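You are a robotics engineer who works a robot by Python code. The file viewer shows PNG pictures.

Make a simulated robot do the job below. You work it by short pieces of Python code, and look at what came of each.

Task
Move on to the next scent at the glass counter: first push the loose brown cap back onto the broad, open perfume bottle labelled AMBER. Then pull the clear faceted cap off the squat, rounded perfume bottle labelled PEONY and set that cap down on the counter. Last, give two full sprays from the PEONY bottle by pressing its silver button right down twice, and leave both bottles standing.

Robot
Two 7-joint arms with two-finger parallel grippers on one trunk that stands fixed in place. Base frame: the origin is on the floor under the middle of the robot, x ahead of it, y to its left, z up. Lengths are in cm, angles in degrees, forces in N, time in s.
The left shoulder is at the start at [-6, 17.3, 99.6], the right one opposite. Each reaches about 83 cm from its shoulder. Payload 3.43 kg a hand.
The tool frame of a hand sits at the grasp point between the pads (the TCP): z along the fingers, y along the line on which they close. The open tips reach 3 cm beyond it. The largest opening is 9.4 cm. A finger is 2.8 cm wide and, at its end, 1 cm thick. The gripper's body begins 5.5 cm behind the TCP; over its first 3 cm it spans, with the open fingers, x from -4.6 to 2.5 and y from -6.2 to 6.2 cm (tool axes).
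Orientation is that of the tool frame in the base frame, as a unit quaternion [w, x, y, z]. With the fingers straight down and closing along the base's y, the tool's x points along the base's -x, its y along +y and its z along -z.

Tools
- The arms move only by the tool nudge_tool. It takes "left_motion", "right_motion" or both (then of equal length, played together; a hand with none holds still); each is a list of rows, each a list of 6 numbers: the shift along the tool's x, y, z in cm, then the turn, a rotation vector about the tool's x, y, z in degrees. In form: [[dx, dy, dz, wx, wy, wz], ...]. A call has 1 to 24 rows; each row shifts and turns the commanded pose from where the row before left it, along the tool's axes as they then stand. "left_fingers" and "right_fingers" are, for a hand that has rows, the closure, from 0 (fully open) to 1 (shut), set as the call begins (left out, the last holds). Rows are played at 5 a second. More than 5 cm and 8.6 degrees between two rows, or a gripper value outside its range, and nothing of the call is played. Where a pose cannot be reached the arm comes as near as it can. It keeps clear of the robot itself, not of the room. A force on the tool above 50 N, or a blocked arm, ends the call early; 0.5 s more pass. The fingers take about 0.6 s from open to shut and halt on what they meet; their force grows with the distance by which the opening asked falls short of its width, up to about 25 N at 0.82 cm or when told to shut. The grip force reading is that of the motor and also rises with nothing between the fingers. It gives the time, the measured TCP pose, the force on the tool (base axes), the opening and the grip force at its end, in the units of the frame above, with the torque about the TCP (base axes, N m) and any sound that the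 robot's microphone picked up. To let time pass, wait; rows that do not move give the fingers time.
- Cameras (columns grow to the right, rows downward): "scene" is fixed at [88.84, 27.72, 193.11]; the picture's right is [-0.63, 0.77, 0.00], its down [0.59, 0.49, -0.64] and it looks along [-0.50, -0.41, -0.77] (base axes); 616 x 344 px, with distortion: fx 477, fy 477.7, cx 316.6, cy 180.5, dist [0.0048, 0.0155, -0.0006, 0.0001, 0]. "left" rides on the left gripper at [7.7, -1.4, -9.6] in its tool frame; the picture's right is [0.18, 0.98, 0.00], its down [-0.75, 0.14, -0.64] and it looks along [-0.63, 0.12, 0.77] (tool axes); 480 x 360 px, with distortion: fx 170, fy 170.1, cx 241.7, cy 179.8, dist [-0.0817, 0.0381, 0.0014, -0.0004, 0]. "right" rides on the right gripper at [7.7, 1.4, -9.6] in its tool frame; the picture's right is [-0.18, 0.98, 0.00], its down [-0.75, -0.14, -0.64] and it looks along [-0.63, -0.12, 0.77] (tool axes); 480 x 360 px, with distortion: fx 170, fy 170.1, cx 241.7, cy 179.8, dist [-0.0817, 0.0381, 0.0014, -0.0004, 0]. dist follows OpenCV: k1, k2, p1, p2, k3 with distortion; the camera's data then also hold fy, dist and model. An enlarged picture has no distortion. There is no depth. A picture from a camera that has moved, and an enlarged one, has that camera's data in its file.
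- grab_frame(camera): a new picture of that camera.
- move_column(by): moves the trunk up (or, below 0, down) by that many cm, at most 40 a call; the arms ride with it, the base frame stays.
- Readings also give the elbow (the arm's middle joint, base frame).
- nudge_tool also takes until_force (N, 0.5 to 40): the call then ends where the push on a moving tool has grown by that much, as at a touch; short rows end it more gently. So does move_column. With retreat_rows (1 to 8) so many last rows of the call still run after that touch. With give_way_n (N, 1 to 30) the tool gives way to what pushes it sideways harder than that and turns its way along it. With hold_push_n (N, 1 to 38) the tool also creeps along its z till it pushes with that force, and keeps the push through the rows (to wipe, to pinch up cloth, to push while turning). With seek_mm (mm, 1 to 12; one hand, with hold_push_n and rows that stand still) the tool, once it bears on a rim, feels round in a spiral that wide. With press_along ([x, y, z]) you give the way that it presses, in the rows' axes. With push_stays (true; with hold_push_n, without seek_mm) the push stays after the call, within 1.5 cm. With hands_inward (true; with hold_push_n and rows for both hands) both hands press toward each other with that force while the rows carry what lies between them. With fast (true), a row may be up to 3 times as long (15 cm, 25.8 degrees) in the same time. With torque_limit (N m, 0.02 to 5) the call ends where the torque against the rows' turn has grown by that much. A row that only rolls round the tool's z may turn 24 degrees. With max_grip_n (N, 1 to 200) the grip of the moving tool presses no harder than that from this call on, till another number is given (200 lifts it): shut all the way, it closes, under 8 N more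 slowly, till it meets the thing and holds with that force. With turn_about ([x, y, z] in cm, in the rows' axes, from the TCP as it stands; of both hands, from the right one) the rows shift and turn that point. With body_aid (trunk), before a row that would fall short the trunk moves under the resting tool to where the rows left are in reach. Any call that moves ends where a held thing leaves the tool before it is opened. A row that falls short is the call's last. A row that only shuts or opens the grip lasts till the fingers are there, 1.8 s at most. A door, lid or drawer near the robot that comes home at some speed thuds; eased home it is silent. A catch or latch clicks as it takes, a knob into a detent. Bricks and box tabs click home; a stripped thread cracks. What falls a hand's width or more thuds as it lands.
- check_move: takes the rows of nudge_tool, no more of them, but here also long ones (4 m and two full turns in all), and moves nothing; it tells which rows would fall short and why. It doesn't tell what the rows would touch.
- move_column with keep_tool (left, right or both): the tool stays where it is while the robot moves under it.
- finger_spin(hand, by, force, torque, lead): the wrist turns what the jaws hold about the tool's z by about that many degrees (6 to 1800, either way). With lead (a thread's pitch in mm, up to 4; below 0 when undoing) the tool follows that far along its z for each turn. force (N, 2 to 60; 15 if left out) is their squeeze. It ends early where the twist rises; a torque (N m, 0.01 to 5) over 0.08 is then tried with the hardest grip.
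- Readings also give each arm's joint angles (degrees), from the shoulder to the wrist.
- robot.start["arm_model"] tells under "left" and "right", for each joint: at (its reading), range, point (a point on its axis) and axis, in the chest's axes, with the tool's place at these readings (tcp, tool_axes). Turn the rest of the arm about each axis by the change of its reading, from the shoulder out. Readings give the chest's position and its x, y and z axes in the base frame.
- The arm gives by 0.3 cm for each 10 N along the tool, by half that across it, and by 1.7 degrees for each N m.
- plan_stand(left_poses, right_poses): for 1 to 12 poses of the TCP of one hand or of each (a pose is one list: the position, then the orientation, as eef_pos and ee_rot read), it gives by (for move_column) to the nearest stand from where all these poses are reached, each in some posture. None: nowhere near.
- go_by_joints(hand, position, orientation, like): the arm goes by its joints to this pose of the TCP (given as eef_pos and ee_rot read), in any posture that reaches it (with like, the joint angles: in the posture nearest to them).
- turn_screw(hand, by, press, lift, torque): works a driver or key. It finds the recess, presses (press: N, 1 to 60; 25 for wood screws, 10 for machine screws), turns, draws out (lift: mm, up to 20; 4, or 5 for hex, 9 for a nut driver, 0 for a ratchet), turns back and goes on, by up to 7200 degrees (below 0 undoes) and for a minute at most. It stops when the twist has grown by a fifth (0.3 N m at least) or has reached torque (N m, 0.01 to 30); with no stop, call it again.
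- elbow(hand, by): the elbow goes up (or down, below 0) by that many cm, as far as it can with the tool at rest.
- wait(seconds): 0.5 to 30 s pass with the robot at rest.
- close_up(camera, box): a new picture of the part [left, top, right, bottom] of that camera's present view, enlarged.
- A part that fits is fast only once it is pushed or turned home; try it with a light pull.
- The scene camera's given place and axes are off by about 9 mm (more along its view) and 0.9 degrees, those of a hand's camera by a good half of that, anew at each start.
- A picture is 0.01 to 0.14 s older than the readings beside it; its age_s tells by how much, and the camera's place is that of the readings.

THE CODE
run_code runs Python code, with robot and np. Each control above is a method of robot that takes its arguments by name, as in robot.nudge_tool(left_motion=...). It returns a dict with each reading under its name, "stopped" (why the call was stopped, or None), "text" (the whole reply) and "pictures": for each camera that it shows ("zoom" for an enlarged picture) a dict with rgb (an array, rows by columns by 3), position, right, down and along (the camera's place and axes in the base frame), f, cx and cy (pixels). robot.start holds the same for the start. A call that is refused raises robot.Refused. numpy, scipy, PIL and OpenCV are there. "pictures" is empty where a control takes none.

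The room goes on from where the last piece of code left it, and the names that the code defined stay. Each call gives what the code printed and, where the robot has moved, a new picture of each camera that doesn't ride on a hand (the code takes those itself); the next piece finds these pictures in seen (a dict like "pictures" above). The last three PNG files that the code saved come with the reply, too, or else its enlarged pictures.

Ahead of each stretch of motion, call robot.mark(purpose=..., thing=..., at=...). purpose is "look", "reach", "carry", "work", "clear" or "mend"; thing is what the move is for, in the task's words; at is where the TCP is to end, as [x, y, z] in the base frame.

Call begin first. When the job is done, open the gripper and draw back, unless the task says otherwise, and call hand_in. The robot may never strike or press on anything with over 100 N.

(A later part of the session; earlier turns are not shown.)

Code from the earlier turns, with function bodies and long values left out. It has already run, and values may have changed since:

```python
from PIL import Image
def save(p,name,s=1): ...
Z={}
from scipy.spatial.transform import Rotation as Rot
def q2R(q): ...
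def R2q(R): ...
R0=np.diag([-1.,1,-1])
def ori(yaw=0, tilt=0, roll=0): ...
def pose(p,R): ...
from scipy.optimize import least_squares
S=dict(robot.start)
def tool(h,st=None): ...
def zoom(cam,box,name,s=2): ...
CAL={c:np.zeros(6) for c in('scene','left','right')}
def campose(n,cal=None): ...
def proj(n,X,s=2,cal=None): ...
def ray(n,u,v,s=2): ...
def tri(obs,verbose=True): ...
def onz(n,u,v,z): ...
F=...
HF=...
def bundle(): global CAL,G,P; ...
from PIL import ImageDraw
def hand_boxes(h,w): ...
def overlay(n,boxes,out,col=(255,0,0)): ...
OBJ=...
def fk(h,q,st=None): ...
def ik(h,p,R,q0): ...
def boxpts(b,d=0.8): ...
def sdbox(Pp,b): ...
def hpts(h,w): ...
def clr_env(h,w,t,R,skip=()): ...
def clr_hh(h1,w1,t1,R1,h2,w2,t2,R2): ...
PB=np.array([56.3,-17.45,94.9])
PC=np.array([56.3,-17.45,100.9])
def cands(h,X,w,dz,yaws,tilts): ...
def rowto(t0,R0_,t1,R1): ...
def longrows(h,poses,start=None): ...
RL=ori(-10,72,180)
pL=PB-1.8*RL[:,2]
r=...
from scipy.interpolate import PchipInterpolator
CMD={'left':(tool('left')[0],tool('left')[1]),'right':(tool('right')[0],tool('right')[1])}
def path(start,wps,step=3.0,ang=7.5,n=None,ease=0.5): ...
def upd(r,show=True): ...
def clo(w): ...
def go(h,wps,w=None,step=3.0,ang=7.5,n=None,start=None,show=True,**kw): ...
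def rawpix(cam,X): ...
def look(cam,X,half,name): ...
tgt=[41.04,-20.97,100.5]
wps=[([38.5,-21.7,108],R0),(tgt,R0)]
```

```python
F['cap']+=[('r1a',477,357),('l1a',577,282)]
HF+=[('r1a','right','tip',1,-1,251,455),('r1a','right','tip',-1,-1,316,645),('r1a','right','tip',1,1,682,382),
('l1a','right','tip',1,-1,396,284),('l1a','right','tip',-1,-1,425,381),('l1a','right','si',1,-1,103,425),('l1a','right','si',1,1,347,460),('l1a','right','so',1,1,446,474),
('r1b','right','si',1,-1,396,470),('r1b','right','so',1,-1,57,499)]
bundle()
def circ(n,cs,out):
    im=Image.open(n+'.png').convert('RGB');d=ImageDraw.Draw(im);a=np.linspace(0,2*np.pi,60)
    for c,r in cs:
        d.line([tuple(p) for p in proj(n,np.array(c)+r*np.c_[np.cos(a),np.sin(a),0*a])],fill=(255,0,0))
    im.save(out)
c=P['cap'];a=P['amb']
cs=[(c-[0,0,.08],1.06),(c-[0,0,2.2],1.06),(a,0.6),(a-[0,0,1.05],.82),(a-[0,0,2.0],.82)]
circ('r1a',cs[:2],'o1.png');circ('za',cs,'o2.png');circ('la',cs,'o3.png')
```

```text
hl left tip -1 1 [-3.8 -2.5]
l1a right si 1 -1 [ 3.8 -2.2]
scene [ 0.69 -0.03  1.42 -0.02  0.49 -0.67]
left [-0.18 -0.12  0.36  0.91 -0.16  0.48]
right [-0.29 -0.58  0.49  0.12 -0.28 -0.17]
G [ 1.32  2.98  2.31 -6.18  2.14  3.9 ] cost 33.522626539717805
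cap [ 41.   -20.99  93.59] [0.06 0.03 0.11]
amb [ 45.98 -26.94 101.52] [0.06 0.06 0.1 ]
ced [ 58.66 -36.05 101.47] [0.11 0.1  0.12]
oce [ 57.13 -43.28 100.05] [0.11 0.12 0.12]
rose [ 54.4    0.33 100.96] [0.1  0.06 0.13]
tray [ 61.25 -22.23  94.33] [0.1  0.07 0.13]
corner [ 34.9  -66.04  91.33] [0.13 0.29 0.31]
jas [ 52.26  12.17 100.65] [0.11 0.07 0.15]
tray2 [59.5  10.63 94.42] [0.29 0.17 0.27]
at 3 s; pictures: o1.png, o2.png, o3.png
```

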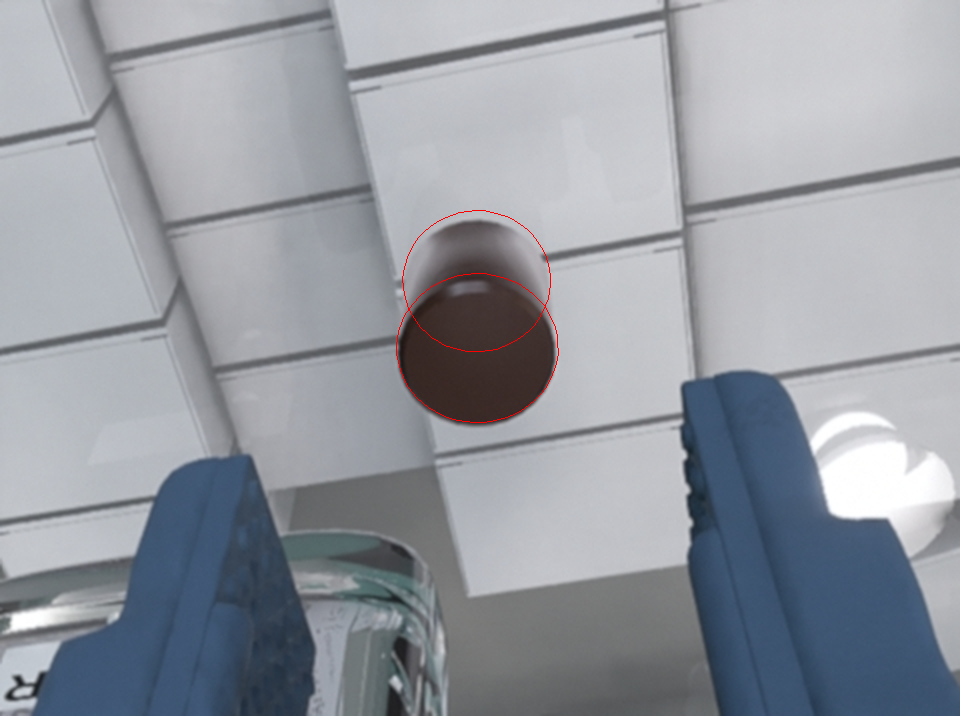

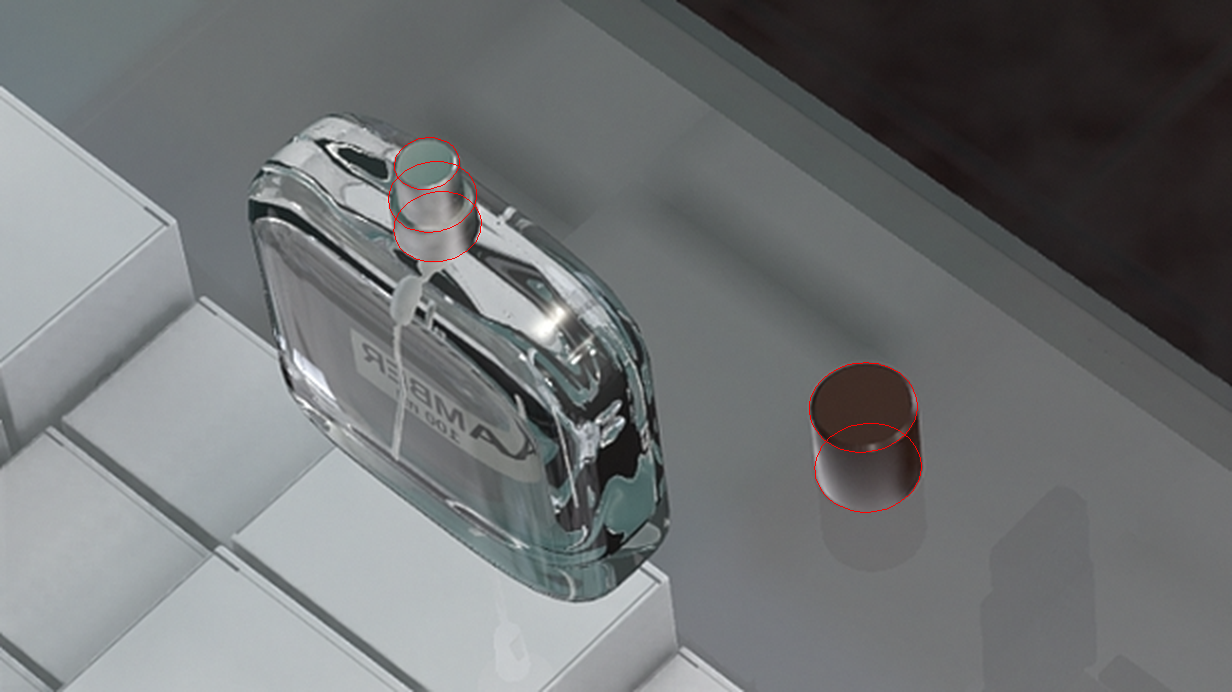

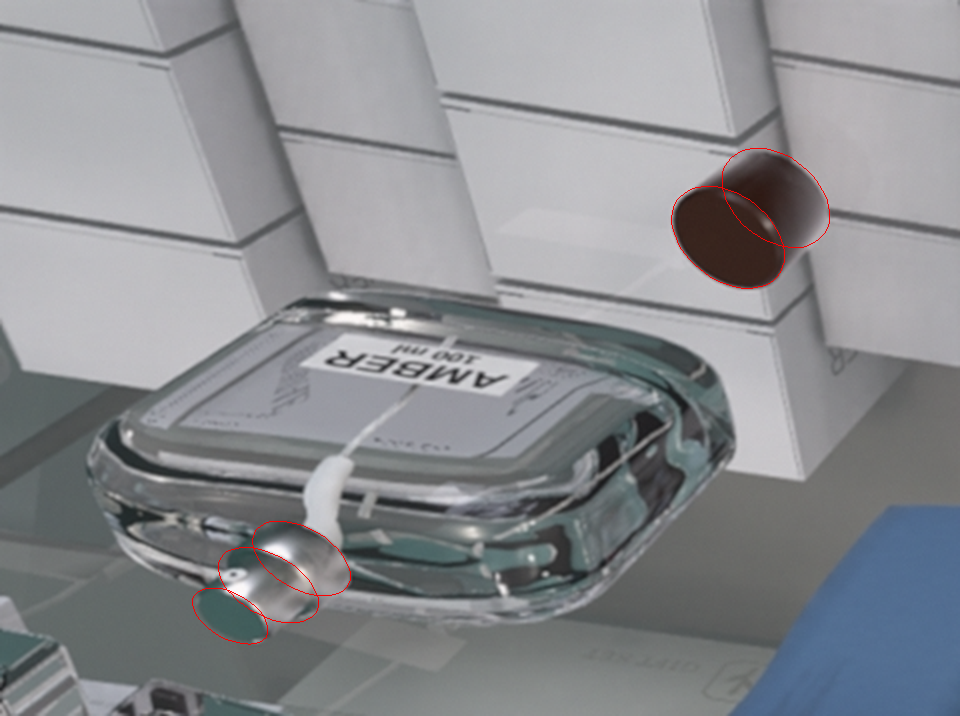

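```python
ZC=91.45
def brief(r,h):
    print('t',r.get('clock'),'stop',r['stopped'],'pos',S[h+'_eef_pos'],'rot',S[h+'_ee_rot'],'F',S[h+'_contact_force'],'M',S[h+'_moment'],'w',S[h+'_gripper_width'],'g',S[h+'_gripper_force'])
    for l in r['text'].split('\n'):
        if not l.startswith(('left_','right_','clock','chest','trunk','right joints','left joints')): print('   >',l)
def grip(h,w,**kw):
    r=upd(robot.nudge_tool(**{h+'_motion':[[0]*6],h+'_fingers':clo(w)},**kw),False);brief(r,h);return r
robot.mark(purpose='reach',thing='loose brown cap',at=[41.02,-20.99,94.95])
brief(go('right',[([41.0,-21.0,94.95],R0)],step=1.6,show=False),'right')
grip('right',0)
look('right',P['cap'],60,'r2a');look('scene',[42,-22,95],45,'s2a')
```

```text
t 4.2 stop None pos [40.87, -21.14, 94.91] rot [0.001, 0.0, 1.0, 0.0] F [0.6, 0.6, -0.1] M [0.01, 0.03, 0.01] w 4.42 g 0.1
t 4.7 stop None pos [40.86, -21.14, 94.88] rot [0.001, 0.0, 1.0, 0.0] F [0.2, -0.2, 0.1] M [-0.01, 0.02, -0.01] w 2.04 g 25.2
at 5 s; pictures: scene, r2a.png, s2a.png
```

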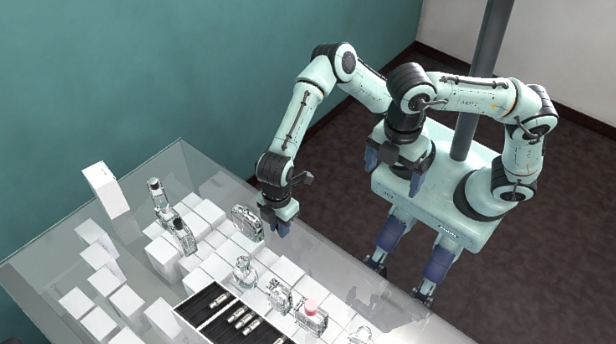

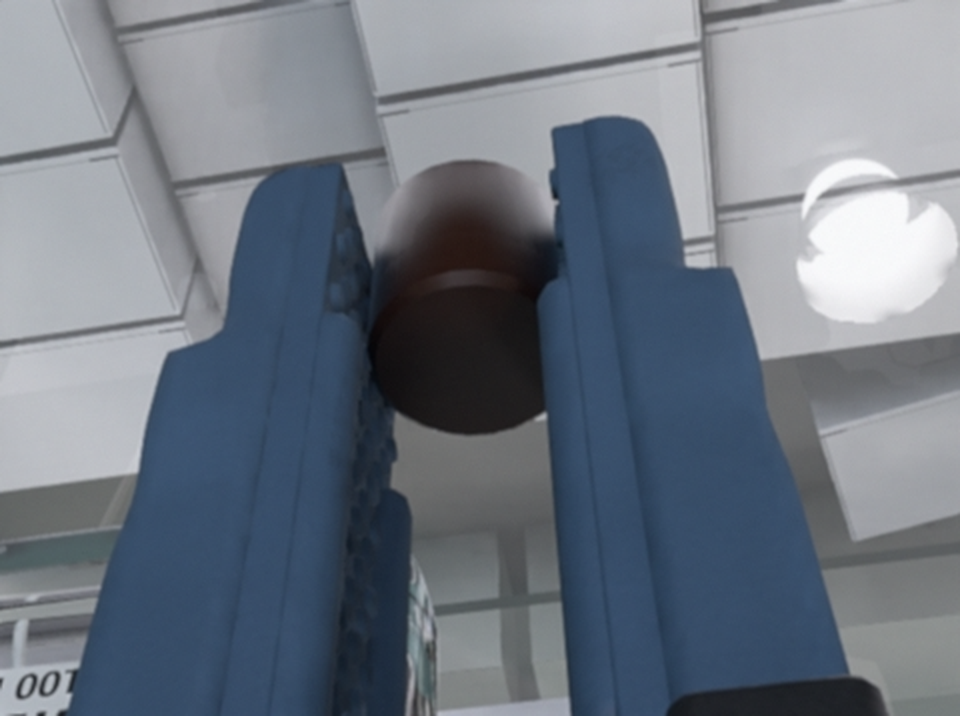

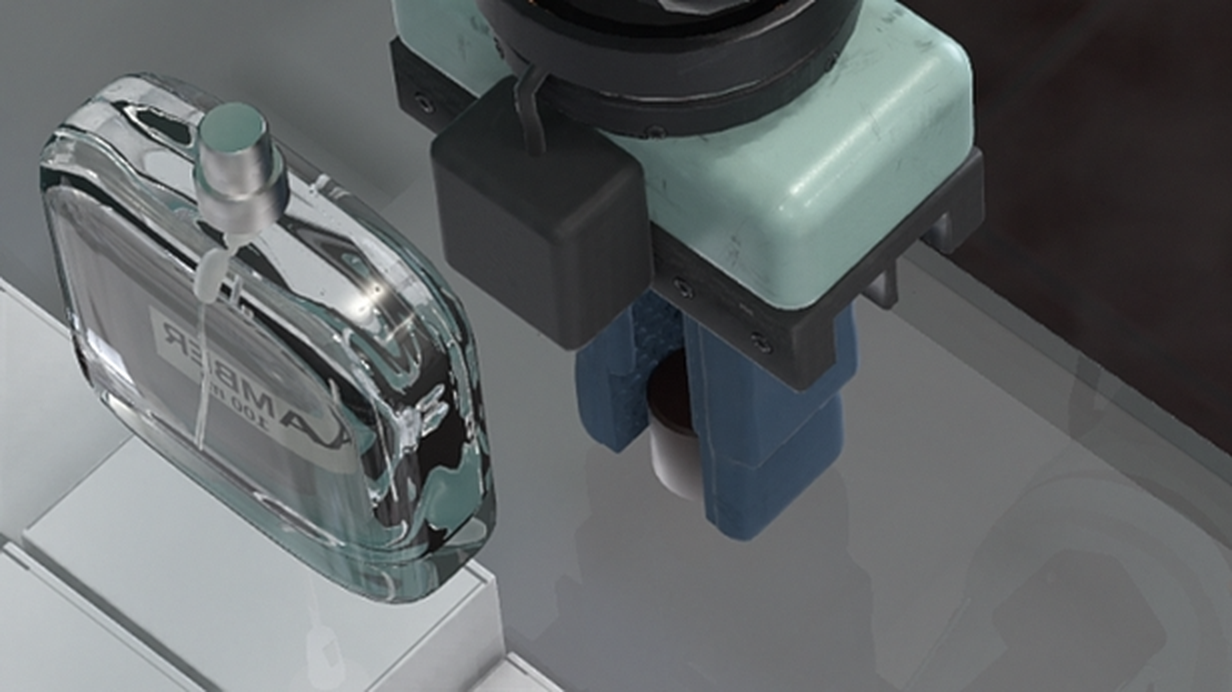

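```python
print(onz('r2a',467,359,93.59))
tgt=[45.84,-26.94,106.1]
wps=[([41.1,-21.3,102.5],R0),([43.0,-23.8,106.6],R0),(tgt,R0)]
OBJ['ambcap']=[[45.2,46.8],[-27.7,-26.1],[99.5,101.55]]
print([clr_env('right',2,*p) for p in path(CMD['right'],wps,2.2)])
robot.mark(purpose='carry',thing='brown cap to the AMBER bottle',at=tgt)
brief(go('right',wps,step=2.2,show=False),'right')
look('right',P['amb']+[0,0,.5],55,'r3a');look('scene',P['amb'],45,'s3a');look('left',P['amb']+[0,0,.5],36,'l3a')
```

```text
[ 40.90877427 -21.12320506  93.59      ]
[(1.52, 'counter'), (1.98, 'amber'), (2.0, 'amber'), (2.0, 'amber'), (2.41, 'amber'), (2.39, 'ambcap'), (2.05, 'ambcap'), (1.84, 'ambcap'), (1.56, 'ambcap')]
t 7.0 stop None pos [45.72, -27.15, 106.07] rot [0.001, 0.0, 1.0, 0.0] F [0.1, -0.6, -0.6] M [0.02, -0.02, 0.0] w 2.04 g 25.0
at 7 s; pictures: scene, r3a.png, s3a.png, l3a.png
```

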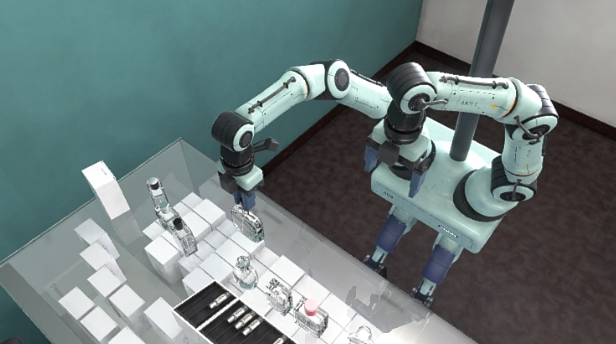

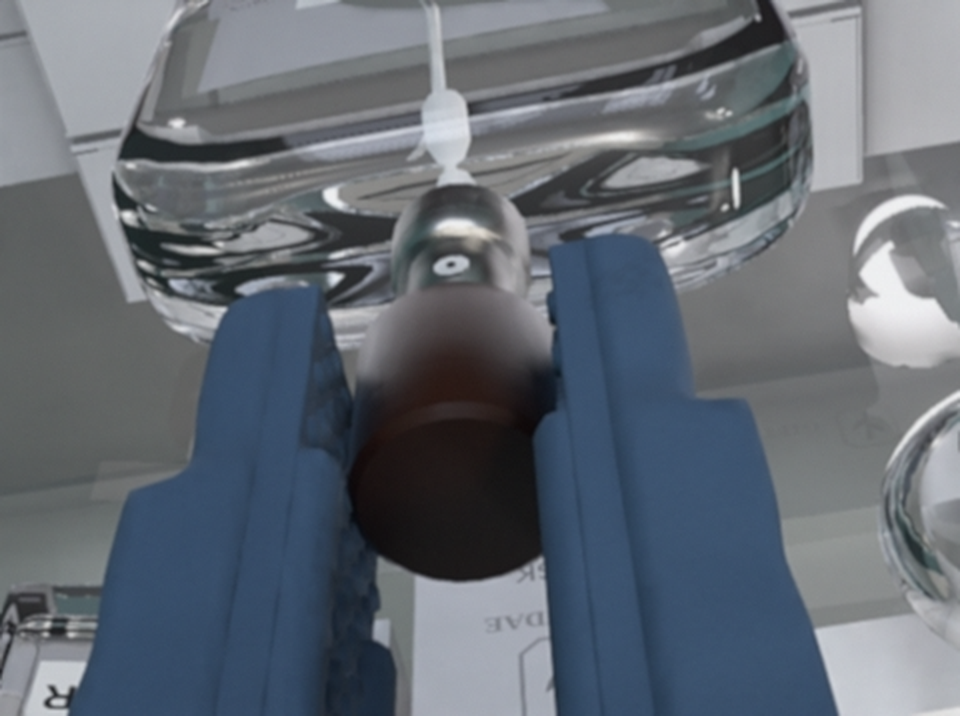

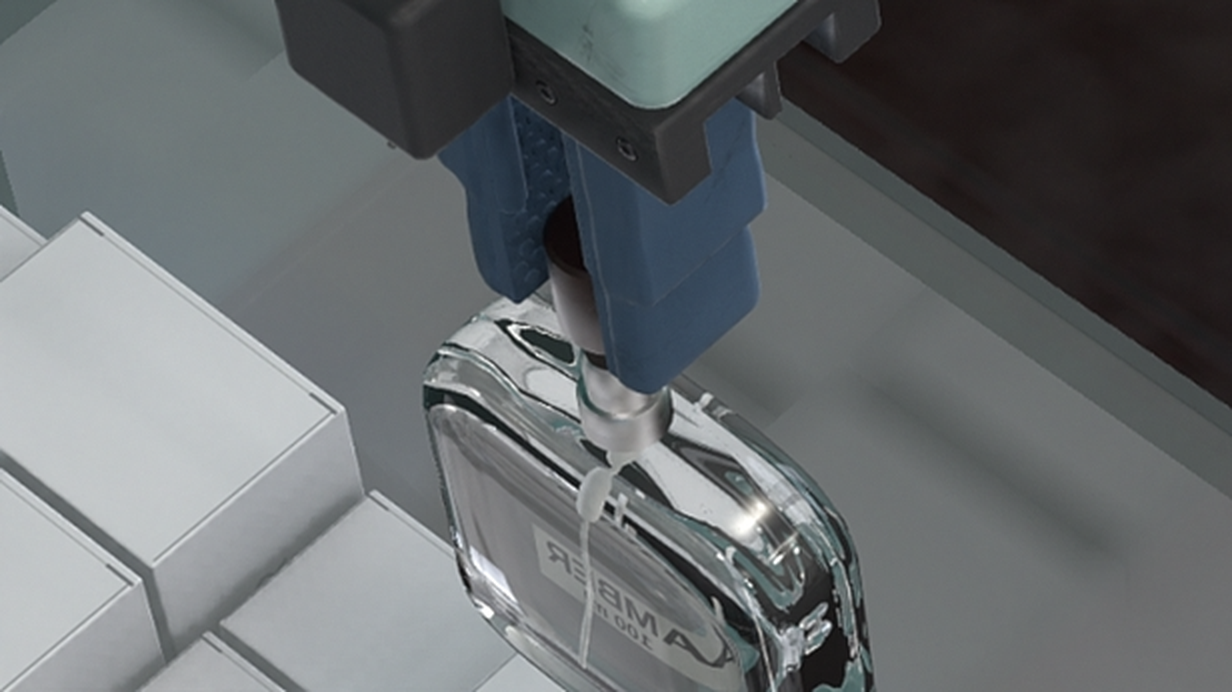

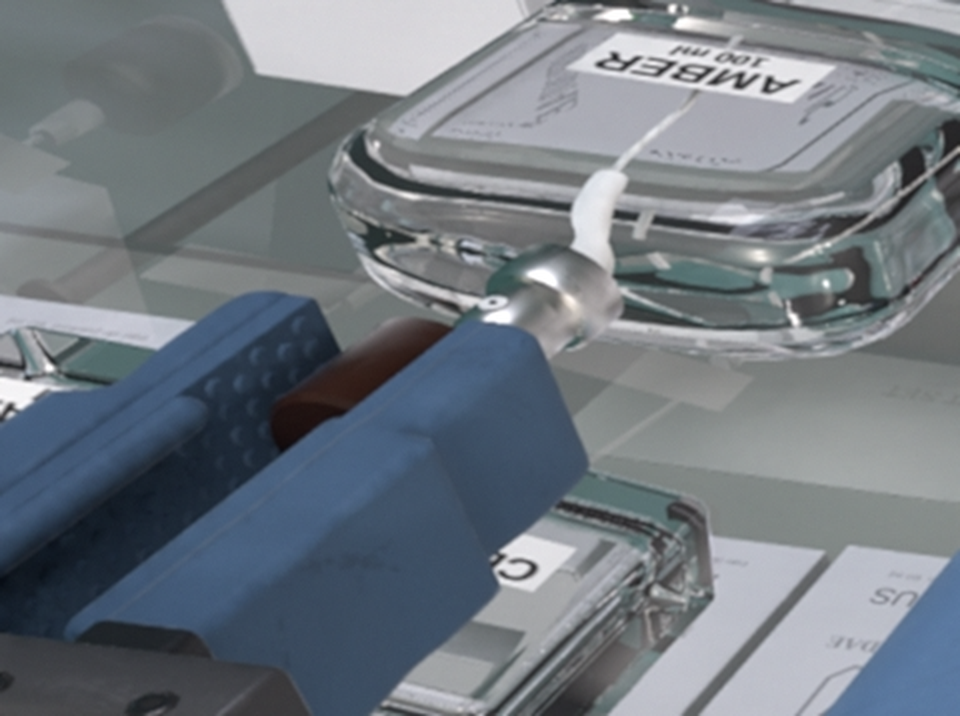

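```python
F['noz']=[('r3a',451,264),('l3a',491,302),('ra',326,627),('la',232,575)]
F['amb']+=[('s2a',233,127)]
HF+=[('r3a','right','tip',1,-1,321,287),('r3a','right','tip',1,1,551,247),('l3a','right','tip',1,-1,316,299)]
bundle()
a=P['amb'];t,R=tool('right')
c=t+[0.08,0,-1.29]
cs=[(c-[0,0,.08],1.02),(c-[0,0,2.12],1.02),(a,0.57),(a-[0,0,1.05],.79),(a-[0,0,2.0],.79)]
circ('r3a',cs,'o1.png');circ('s3a',cs,'o2.png');circ('l3a',cs,'o3.png')
for f,b in(('o1.png',(250,140,700,620)),('o2.png',(470,160,770,480)),('o3.png',(240,200,660,500))):
    im=Image.open(f).crop(b);im.resize((im.width*2,im.height*2),Image.LANCZOS).save(f)
```

```text
jas lb [ 0.3 -4.1]
noz ra [-6.  -3.6]
rf2 right tip -1 1 [-0.6 -4.4]
l1a right si 1 -1 [ 6.1 -1.6]
r3a right tip 1 -1 [ 3.4 15.4]
r3a right tip 1 1 [-9.  19.7]
l3a right tip 1 -1 [-17.4   8.3]
scene [ 0.66 -0.02  1.54 -0.01  0.51 -0.59]
left [-0.16 -0.11  0.36  0.89 -0.25  0.53]
right [-0.28 -0.55  0.5   0.16 -0.33 -0.12]
G [ 1.32  2.98  2.32 -6.2   2.13  3.88] cost 73.11768634005759
cap [ 40.98 -21.    93.65] [0.06 0.03 0.11]
amb [ 45.94 -26.95 101.57] [0.06 0.05 0.1 ]
ced [ 58.59 -36.07 101.54] [0.11 0.1  0.12]
oce [ 57.05 -43.29 100.11] [0.1  0.12 0.13]
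rose [ 54.39   0.28 101.01] [0.1  0.06 0.13]
tray [ 61.2  -22.29  94.37] [0.1  0.07 0.13]
corner [ 34.82 -66.    91.39] [0.13 0.28 0.3 ]
jas [ 52.27  12.1  100.67] [0.12 0.07 0.15]
tray2 [59.52 10.56 94.43] [0.29 0.17 0.27]
noz [ 45.41 -27.12 101.  ] [0.06 0.05 0.1 ]
at 7 s; pictures: o1.png, o2.png, o3.png
```

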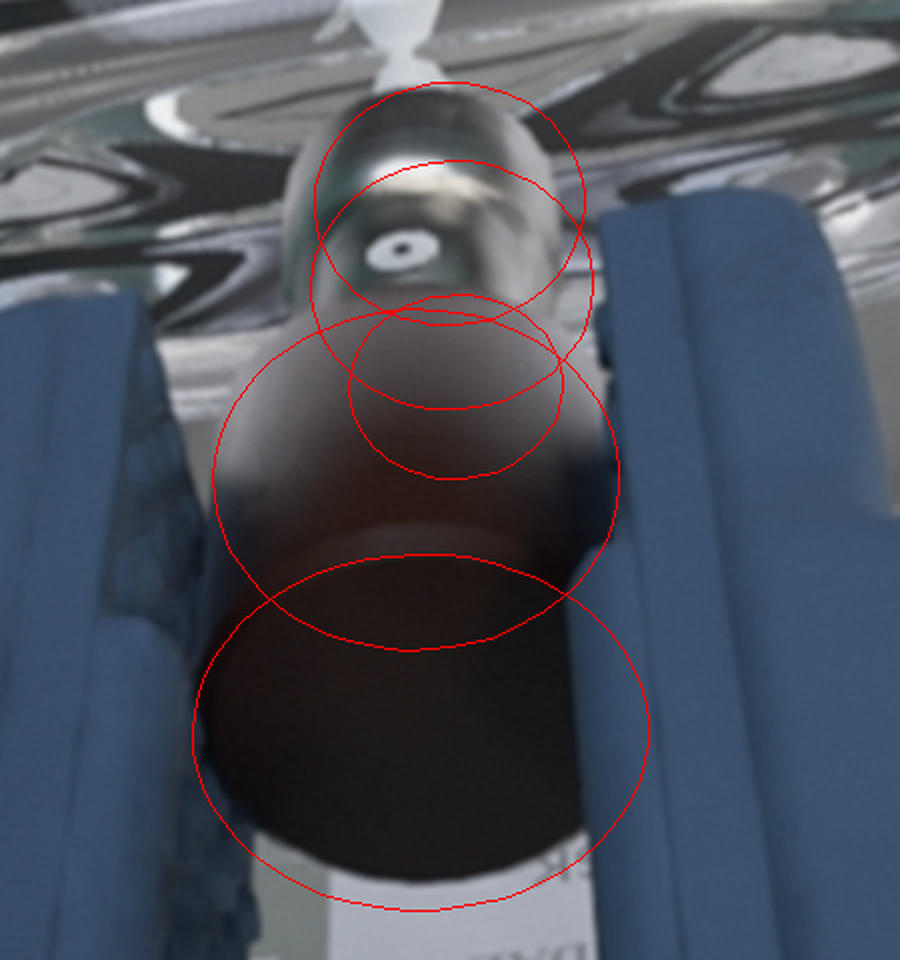

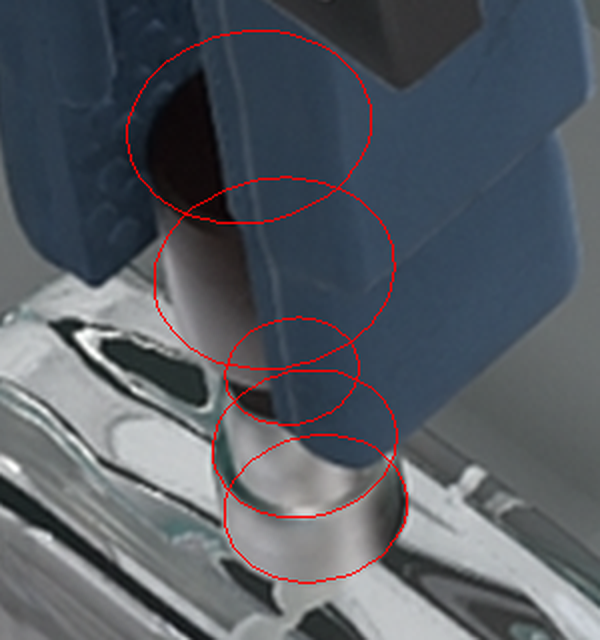

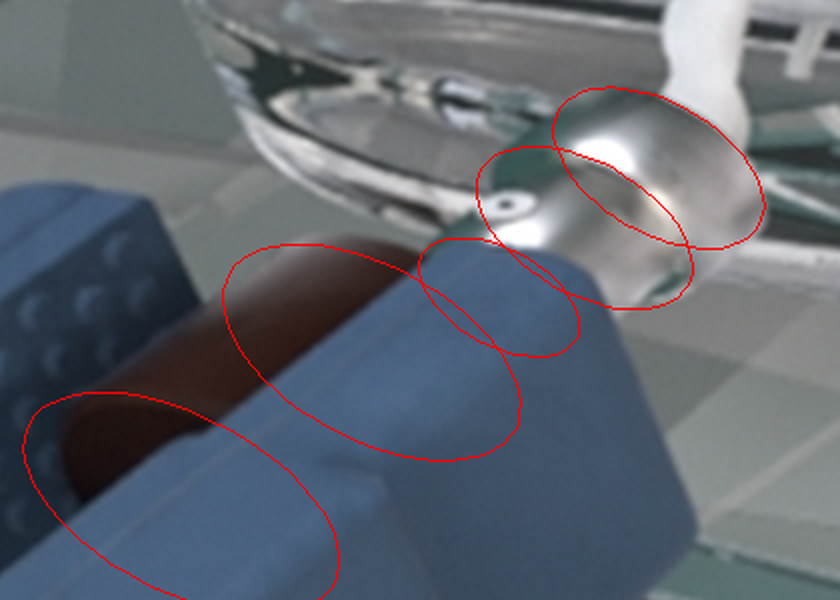

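```python
OFF={}
def skey(n,h): return (h,)+tuple(np.round(Z[n]['T'][h][0]*2).astype(int))
def campose(n,cal=None):
    cal=cal or CAL
    p=Z[n];c=cal[p['cam']]
    Rc=np.array([p['right'],p['down'],p['along']]).T
    o=np.array(p['position'])+Rc@c[:3]; Rc=Rc@Rot.from_rotvec(np.radians(c[3:])).as_matrix()
    if p['cam']!='scene':
        e=OFF.get(skey(n,p['cam']))
        if e is not None:
            t=p['T'][p['cam']][0];dR=Rot.from_rotvec(np.radians(e[3:])).as_matrix();o=t+e[:3]+dR@(o-t);Rc=dR@Rc
    return o,Rc
def truepose(n,h):
    t,R=Z[n]['T'][h];e=OFF.get(skey(n,h),np.zeros(6));return t+e[:3],Rot.from_rotvec(np.radians(e[3:])).as_matrix()@R
def bundle(verbose=True):
    global CAL,P,G
    names=list(F); X0=np.array([tri(F[k],False) for k in names])
    keys=sorted({skey(n,Z[n]['cam']) for k in F for n,_,_ in F[k] if Z[n]['cam']!='scene'}|{skey(x[0],x[1]) for x in HF})
    g0=np.array([1.2,3.0,2.3,-6.3,2.5,4.2,0,0,0]);nk=len(keys)
    def unpack(x):
        for i,k in enumerate(keys): OFF[k]=x[27+6*i:33+6*i]
        return {'scene':x[:6],'left':x[6:12],'right':x[12:18]},x[18:27],x[27+6*nk:].reshape(-1,3)
    def res(x,show=False):
        cal,g,X=unpack(x);r=[]
        for k,Xk in zip(names,X):
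            for n,u,v in F[k]:
                e=proj(n,Xk,cal=cal)-[u,v]; r+=list(e/2)
                if show and np.linalg.norm(e)>4: print(k,n,np.round(e,1))
        for n,h,kind,sx,sy,u,v in HF:
            t,R=truepose(n,h);w=Z[n]['w'][h];cl=1-w/9.4
            L=[sx*g[0],sy*(w/2+g[8]*cl),g[1]+g[6]*cl+g[7]*cl*cl] if kind=='tip' else [sx*g[2],sy*(g[4] if kind=='si' else g[5]),g[3]]
            e=proj(n,t+R@L,cal=cal)-[u,v]; r+=list(e/2)
            if show and np.linalg.norm(e)>4: print(n,h,kind,sx,sy,np.round(e,1))
        r+=list(cal['scene']/[.6,.6,1,.6,.6,.6])+list(cal['left']/.33)+list(cal['right']/.33)+list((g-g0)/[.3,.05,.5,1,1,1,1,1,.1])
        for k in keys: r+=list(OFF[k]/[.12,.12,.12,.1,.1,.1])
        return np.array(r)
    s=least_squares(res,np.r_[CAL['scene'],CAL['left'],CAL['right'],g0,np.zeros(6*nk),X0.ravel()],loss='soft_l1',f_scale=2,max_nfev=30)
    CAL,G,X=unpack(s.x);res(s.x,True);P=dict(zip(names,X))
    sd=np.sqrt(np.diag(np.linalg.inv(s.jac.T@s.jac)))[27+6*nk:]
    for c in CAL: print(c,np.round(CAL[c],2))
    print('G',np.round(G,2),'cost',s.cost)
    for k in keys: print(k[0],np.array(k[1:])/2,np.round(OFF[k],2))
    for i,k in enumerate(names): print(k,np.round(P[k],2),np.round(sd[3*i:3+3*i],2))
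HF+=[('s3a','right','si',-1,1,546,92),('s3a','right','so',-1,1,626,149),('s2a','right','si',-1,1,684,288),('s2a','right','so',-1,1,761,343),('s2a','right','so',-1,-1,423,101),
('r2a','right','tip',1,-1,342,164),('r2a','right','tip',1,1,552,128),('l3a','right','so',1,1,152,705),
('hr','right','si',-1,1,581,417),('hr','right','so',-1,1,622,438),('hl','left','si',-1,1,589,400),('hl','left','so',-1,1,643,431),('hl','left','so',-1,-1,408,298)]
bundle()
print(truepose('r3a','right'))
```

```text
hr right tip -1 1 [-2.9 -2.8]
hl left tip -1 1 [-3. -4.]
r3a right tip 1 -1 [-0.1  7.5]
r3a right tip 1 1 [-1.   9.8]
r2a right tip 1 -1 [-2.4 -5.8]
r2a right tip 1 1 [-3.5 -4. ]
scene [ 0.78  0.11  1.84  0.06  0.44 -0.43]
left [-0.16 -0.13  0.32  0.87 -0.26  0.45]
right [-0.27 -0.6   0.46  0.03 -0.42 -0.15]
G [ 1.32  2.98  2.34 -6.2   2.15  3.91 -0.35  0.81  0.09] cost 62.8504694546374
left [ 30.    1.  121.5] [ 0.04 -0.06 -0.06  0.01  0.   -0.03]
right [ 26.  -25.5 124. ] [ 0.    0.01 -0.06  0.08  0.02 -0.04]
right [ 41. -21.  95.] [ 0.02 -0.06  0.04 -0.01  0.   -0.01]
right [ 41.  -21.  100.5] [-0.04 -0.02  0.12  0.01  0.08  0.  ]
right [ 45.5 -27.  106. ] [-0.01  0.12 -0.02 -0.06 -0.09  0.06]
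cap [ 40.97 -21.05  93.68] [0.07 0.07 0.11]
amb [ 45.92 -26.98 101.61] [0.07 0.07 0.1 ]
ced [ 58.53 -36.06 101.61] [0.11 0.11 0.13]
oce [ 56.99 -43.26 100.2 ] [0.11 0.13 0.14]
rose [ 54.39   0.18 101.01] [0.11 0.09 0.14]
tray [ 61.15 -22.35  94.45] [0.1  0.09 0.13]
corner [ 34.77 -65.98  91.45] [0.15 0.3  0.31]
jas [ 52.3   11.99 100.72] [0.12 0.11 0.14]
tray2 [59.52 10.48 94.45] [0.32 0.21 0.31]
noz [ 45.27 -27.01 101.19] [0.08 0.08 0.11]
(array([ 45.71387501, -27.02671017, 106.0510236 ]), array([[-0.99999316, -0.00105308,  0.00354479],
       [-0.00105691,  0.99999886, -0.00107865],
       [-0.00354365, -0.00108239, -0.99999314]]))
at 7 s; pictures: none, as the robot has not moved
```

```python
for n in ['ra','r1a','r1b','r2a','r3a','la','l1a','l3a']:
    p=Z[n];t,R=p['T'][p['cam']];print(n,p['position'],np.round(R.T@(p['position']-t),2),np.round(R.T@p['along'],4),np.round(R.T@p['right'],4),p['age_s'],p['f'],p['cx'],p['cy'])
r=robot.grab_frame(camera='right');print(r['text'],list(r.keys()));print({k:v for k,v in r['pictures']['right'].items() if k!='rgb'})
look('right',P['amb']+[0,0,.5],55,'r4a');p=Z['r4a'];print(p['f'],p['cx'],p['cy'],p['position'])
```

```text
ra [ 18.13 -24.04 133.74] [ 7.68  1.57 -9.75] [-0.6309 -0.1188  0.7668] [-0.1838  0.983   0.0012] 0.041 998.1 99.8 297.9
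r1a [ 33.39 -19.4  110.22] [ 7.67  1.55 -9.7 ] [-0.6323 -0.1176  0.7658] [-1.836e-01  9.830e-01 -6.000e-04] 0.032 658.6 230.4 334.3
r1b [ 33.39 -19.4  110.22] [ 7.67  1.55 -9.7 ] [-0.6323 -0.1176  0.7658] [-1.836e-01  9.830e-01 -6.000e-04] 0.032 645.6 448.6 -72.9
r2a [ 33.13 -19.54 104.59] [ 7.71  1.6  -9.73] [-0.6306 -0.117   0.7673] [-1.822e-01  9.833e-01  2.000e-04] 0.032 666.2 222.5 198.8
r3a [ 37.9  -25.57 115.63] [ 7.8   1.58 -9.58] [-0.6313 -0.118   0.7666] [-1.841e-01  9.829e-01 -4.000e-04] 0.039 727.6 216.1 270.7
la [ 21.99  -0.47 131.08] [ 7.81 -1.32 -9.68] [-0.633   0.1185  0.765 ] [1.846e-01 9.828e-01 4.000e-04] 0.019 949.3 944.2 411.6
l1a [ 22.    -0.47 131.08] [ 7.81 -1.33 -9.68] [-0.633   0.1184  0.765 ] [1.846e-01 9.828e-01 5.000e-04] 0.044 697.0 714.4 356.8
l3a [ 21.98  -0.47 131.09] [ 7.81 -1.33 -9.69] [-0.6331  0.1184  0.7649] [1.846e-01 9.828e-01 6.000e-04] 0.05 1062.0 1171.7 290.5
taken ['stopped', 'text', 'taken', 'pictures']
{'position': array([ 37.9 , -25.57, 115.63]), 'right': array([1.841e-01, 9.829e-01, 8.000e-04]), 'down': array([ 0.7522, -0.1414,  0.6437]), 'along': array([ 0.6328, -0.118 , -0.7653]), 'f': 170.0, 'cx': 241.7, 'cy': 179.8, 'fy': 170.1, 'dist': array([-0.0817,  0.0381,  0.0014, -0.0004,  0.    ]), 'model': 'radial', 'age_s': 0.039}
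727.6 216.1 270.7 [ 37.9  -25.57 115.63]
at 7 s; pictures: r4a.png
```

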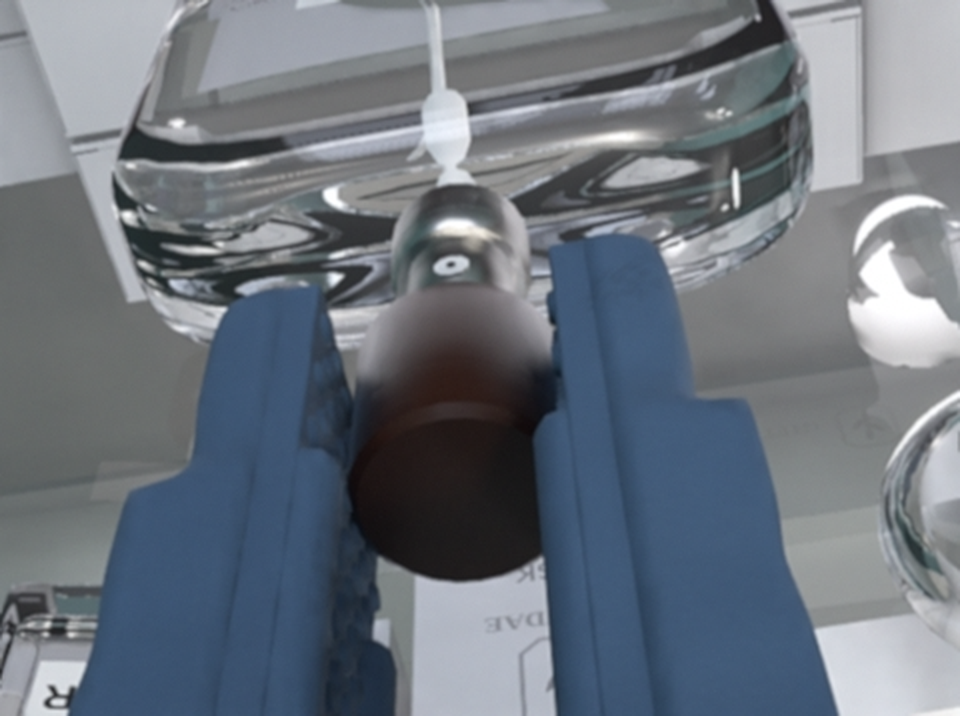

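```python
MNT={}
for h,n,m in(('right','r3a',[7.72,1.575,-9.69]),('left','l1a',[7.78,-1.35,-9.68])):
    p=Z[n];t,R=p['T'][h];Rc=np.array([p['right'],p['down'],p['along']]).T
    MNT[h]=(np.array(m),Rot.from_matrix(R.T@Rc).as_matrix())
def campose(n,cal=None):
    cal=cal or CAL
    p=Z[n];c=cal[p['cam']]
    if p['cam']=='scene':
        Rc=np.array([p['right'],p['down'],p['along']]).T;o=np.array(p['position'])
    else:
        t,R=truepose(n,p['cam']);o=t+R@MNT[p['cam']][0];Rc=R@MNT[p['cam']][1]
    return o+Rc@c[:3],Rc@Rot.from_rotvec(np.radians(c[3:])).as_matrix()
bundle()
t,R=truepose('r3a','right');print(t)
a=P['amb']
c=t+[0.03,0,-1.2]
cs=[(c-[0,0,.08],1.02),(c-[0,0,2.12],1.02),(a,0.57),(a-[0,0,1.05],.79),(a-[0,0,2.0],.79)]
circ('r3a',cs,'o1.png');circ('s3a',cs,'o2.png');circ('l3a',cs,'o3.png')
for f,b in(('o1.png',(250,140,700,620)),('o2.png',(470,160,770,480)),('o3.png',(240,200,660,500))):
    im=Image.open(f).crop(b);im.resize((im.width*2,im.height*2),Image.LANCZOS).save(f)
```

```text
hl left tip -1 1 [-2.4 -3.3]
scene [ 0.8   0.19  2.15  0.11  0.41 -0.46]
left [-0.13 -0.16  0.29  0.76 -0.25  0.41]
right [-0.27 -0.55  0.44  0.05 -0.43 -0.13]
G [ 1.32  2.98  2.37 -6.23  2.14  3.9   0.23 -0.21  0.08] cost 37.053169653761685
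left [ 30.    1.  121.5] [ 0.03 -0.12 -0.11  0.   -0.02 -0.02]
right [ 26.  -25.5 124. ] [ 0.06  0.04 -0.05  0.02 -0.   -0.02]
right [ 41. -21.  95.] [-0.02 -0.07  0.07 -0.01 -0.   -0.01]
right [ 41.  -21.  100.5] [ 0.01 -0.03  0.16 -0.02  0.03 -0.  ]
right [ 45.5 -27.  106. ] [-0.06  0.18 -0.03  0.05  0.    0.02]
cap [ 40.97 -21.04  93.8 ] [0.07 0.07 0.12]
amb [ 45.91 -26.94 101.71] [0.07 0.08 0.1 ]
ced [ 58.49 -35.99 101.74] [0.11 0.11 0.13]
oce [ 56.95 -43.16 100.34] [0.11 0.13 0.14]
rose [ 54.35   0.14 101.11] [0.11 0.1  0.14]
tray [ 61.1  -22.31  94.59] [0.1  0.09 0.13]
corner [ 34.79 -65.85  91.54] [0.15 0.3  0.3 ]
jas [ 52.27  11.91 100.84] [0.11 0.11 0.14]
tray2 [59.46 10.4  94.61] [0.31 0.21 0.31]
noz [ 45.29 -26.97 101.31] [0.08 0.08 0.11]
[ 45.6574207  -26.96771337 106.04158152]
at 7 s; pictures: o1.png, o2.png, o3.png
```

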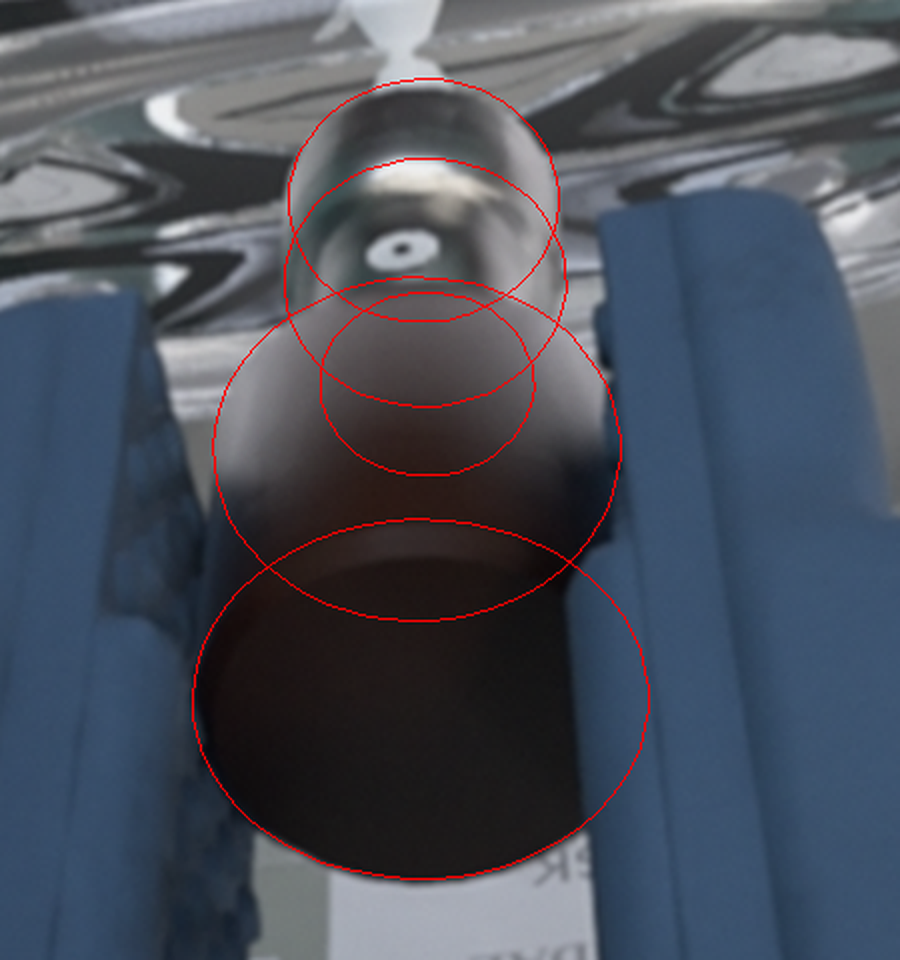

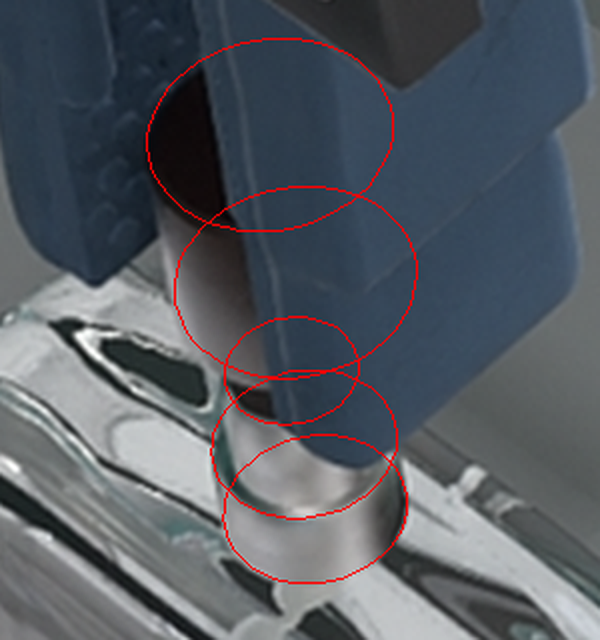

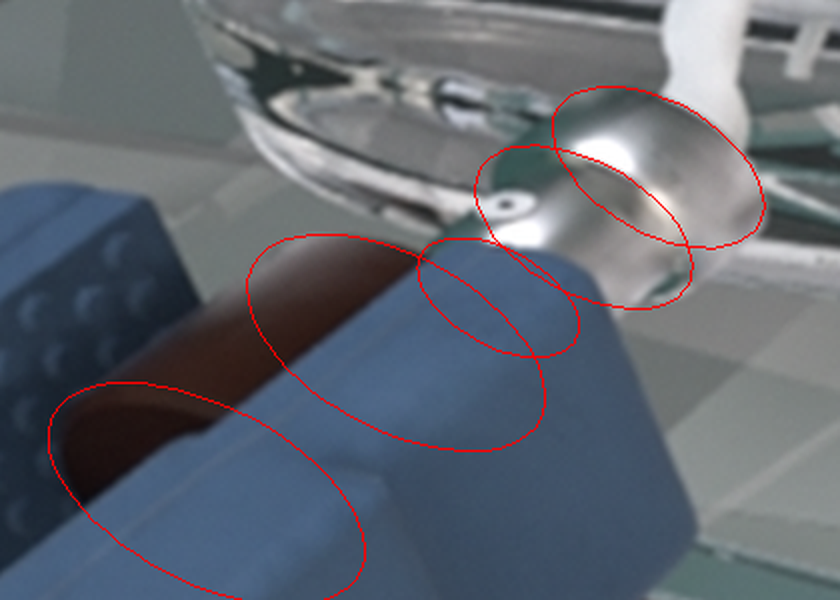

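```python
ZC=91.6
def rel(h,ds,**kw):
    t,R=CMD[h];rows=[[float(x) for x in R.T@np.array(d,float)]+[0,0,0] for d in ds]
    r=upd(robot.nudge_tool(**{h+'_motion':rows},**kw),False);brief(r,h)
    CMD[h]=(t+np.sum(ds,0),R) if not r['stopped'] and 'hold_push_n' not in kw else (tool(h)[0],R)
    return r
robot.mark(purpose='work',thing='push the brown cap onto the AMBER bottle',at=[45.95,-26.95,103.0])
rel('right',[[.19,.03,-.6]]+[[0,0,-.5]]*2+[[0,0,-.2]]*9,until_force=5)
look('right',P['amb']+[0,0,-.5],55,'r5a');look('scene',P['amb'],45,'s5a');look('left',P['amb']+[0,0,-.5],36,'l5a')
```

```text
t 9.3 stop stopped in row 9 (right hand): the force on the tool changed by as much as was asked; the commanded pose now lies on the row's line, as far along as the tool got pos [45.92, -26.86, 104.01] rot [0.001, 0.0, 1.0, 0.0] F [0.4, 0.3, 1.0] M [0.01, 0.03, 0.02] w 2.04 g 25.4
   > stopped in row 9 (right hand): the force on the tool changed by as much as was asked; the commanded pose now lies on the row's line, as far along as the tool got
at 9 s; pictures: scene, r5a.png, s5a.png, l5a.png
```

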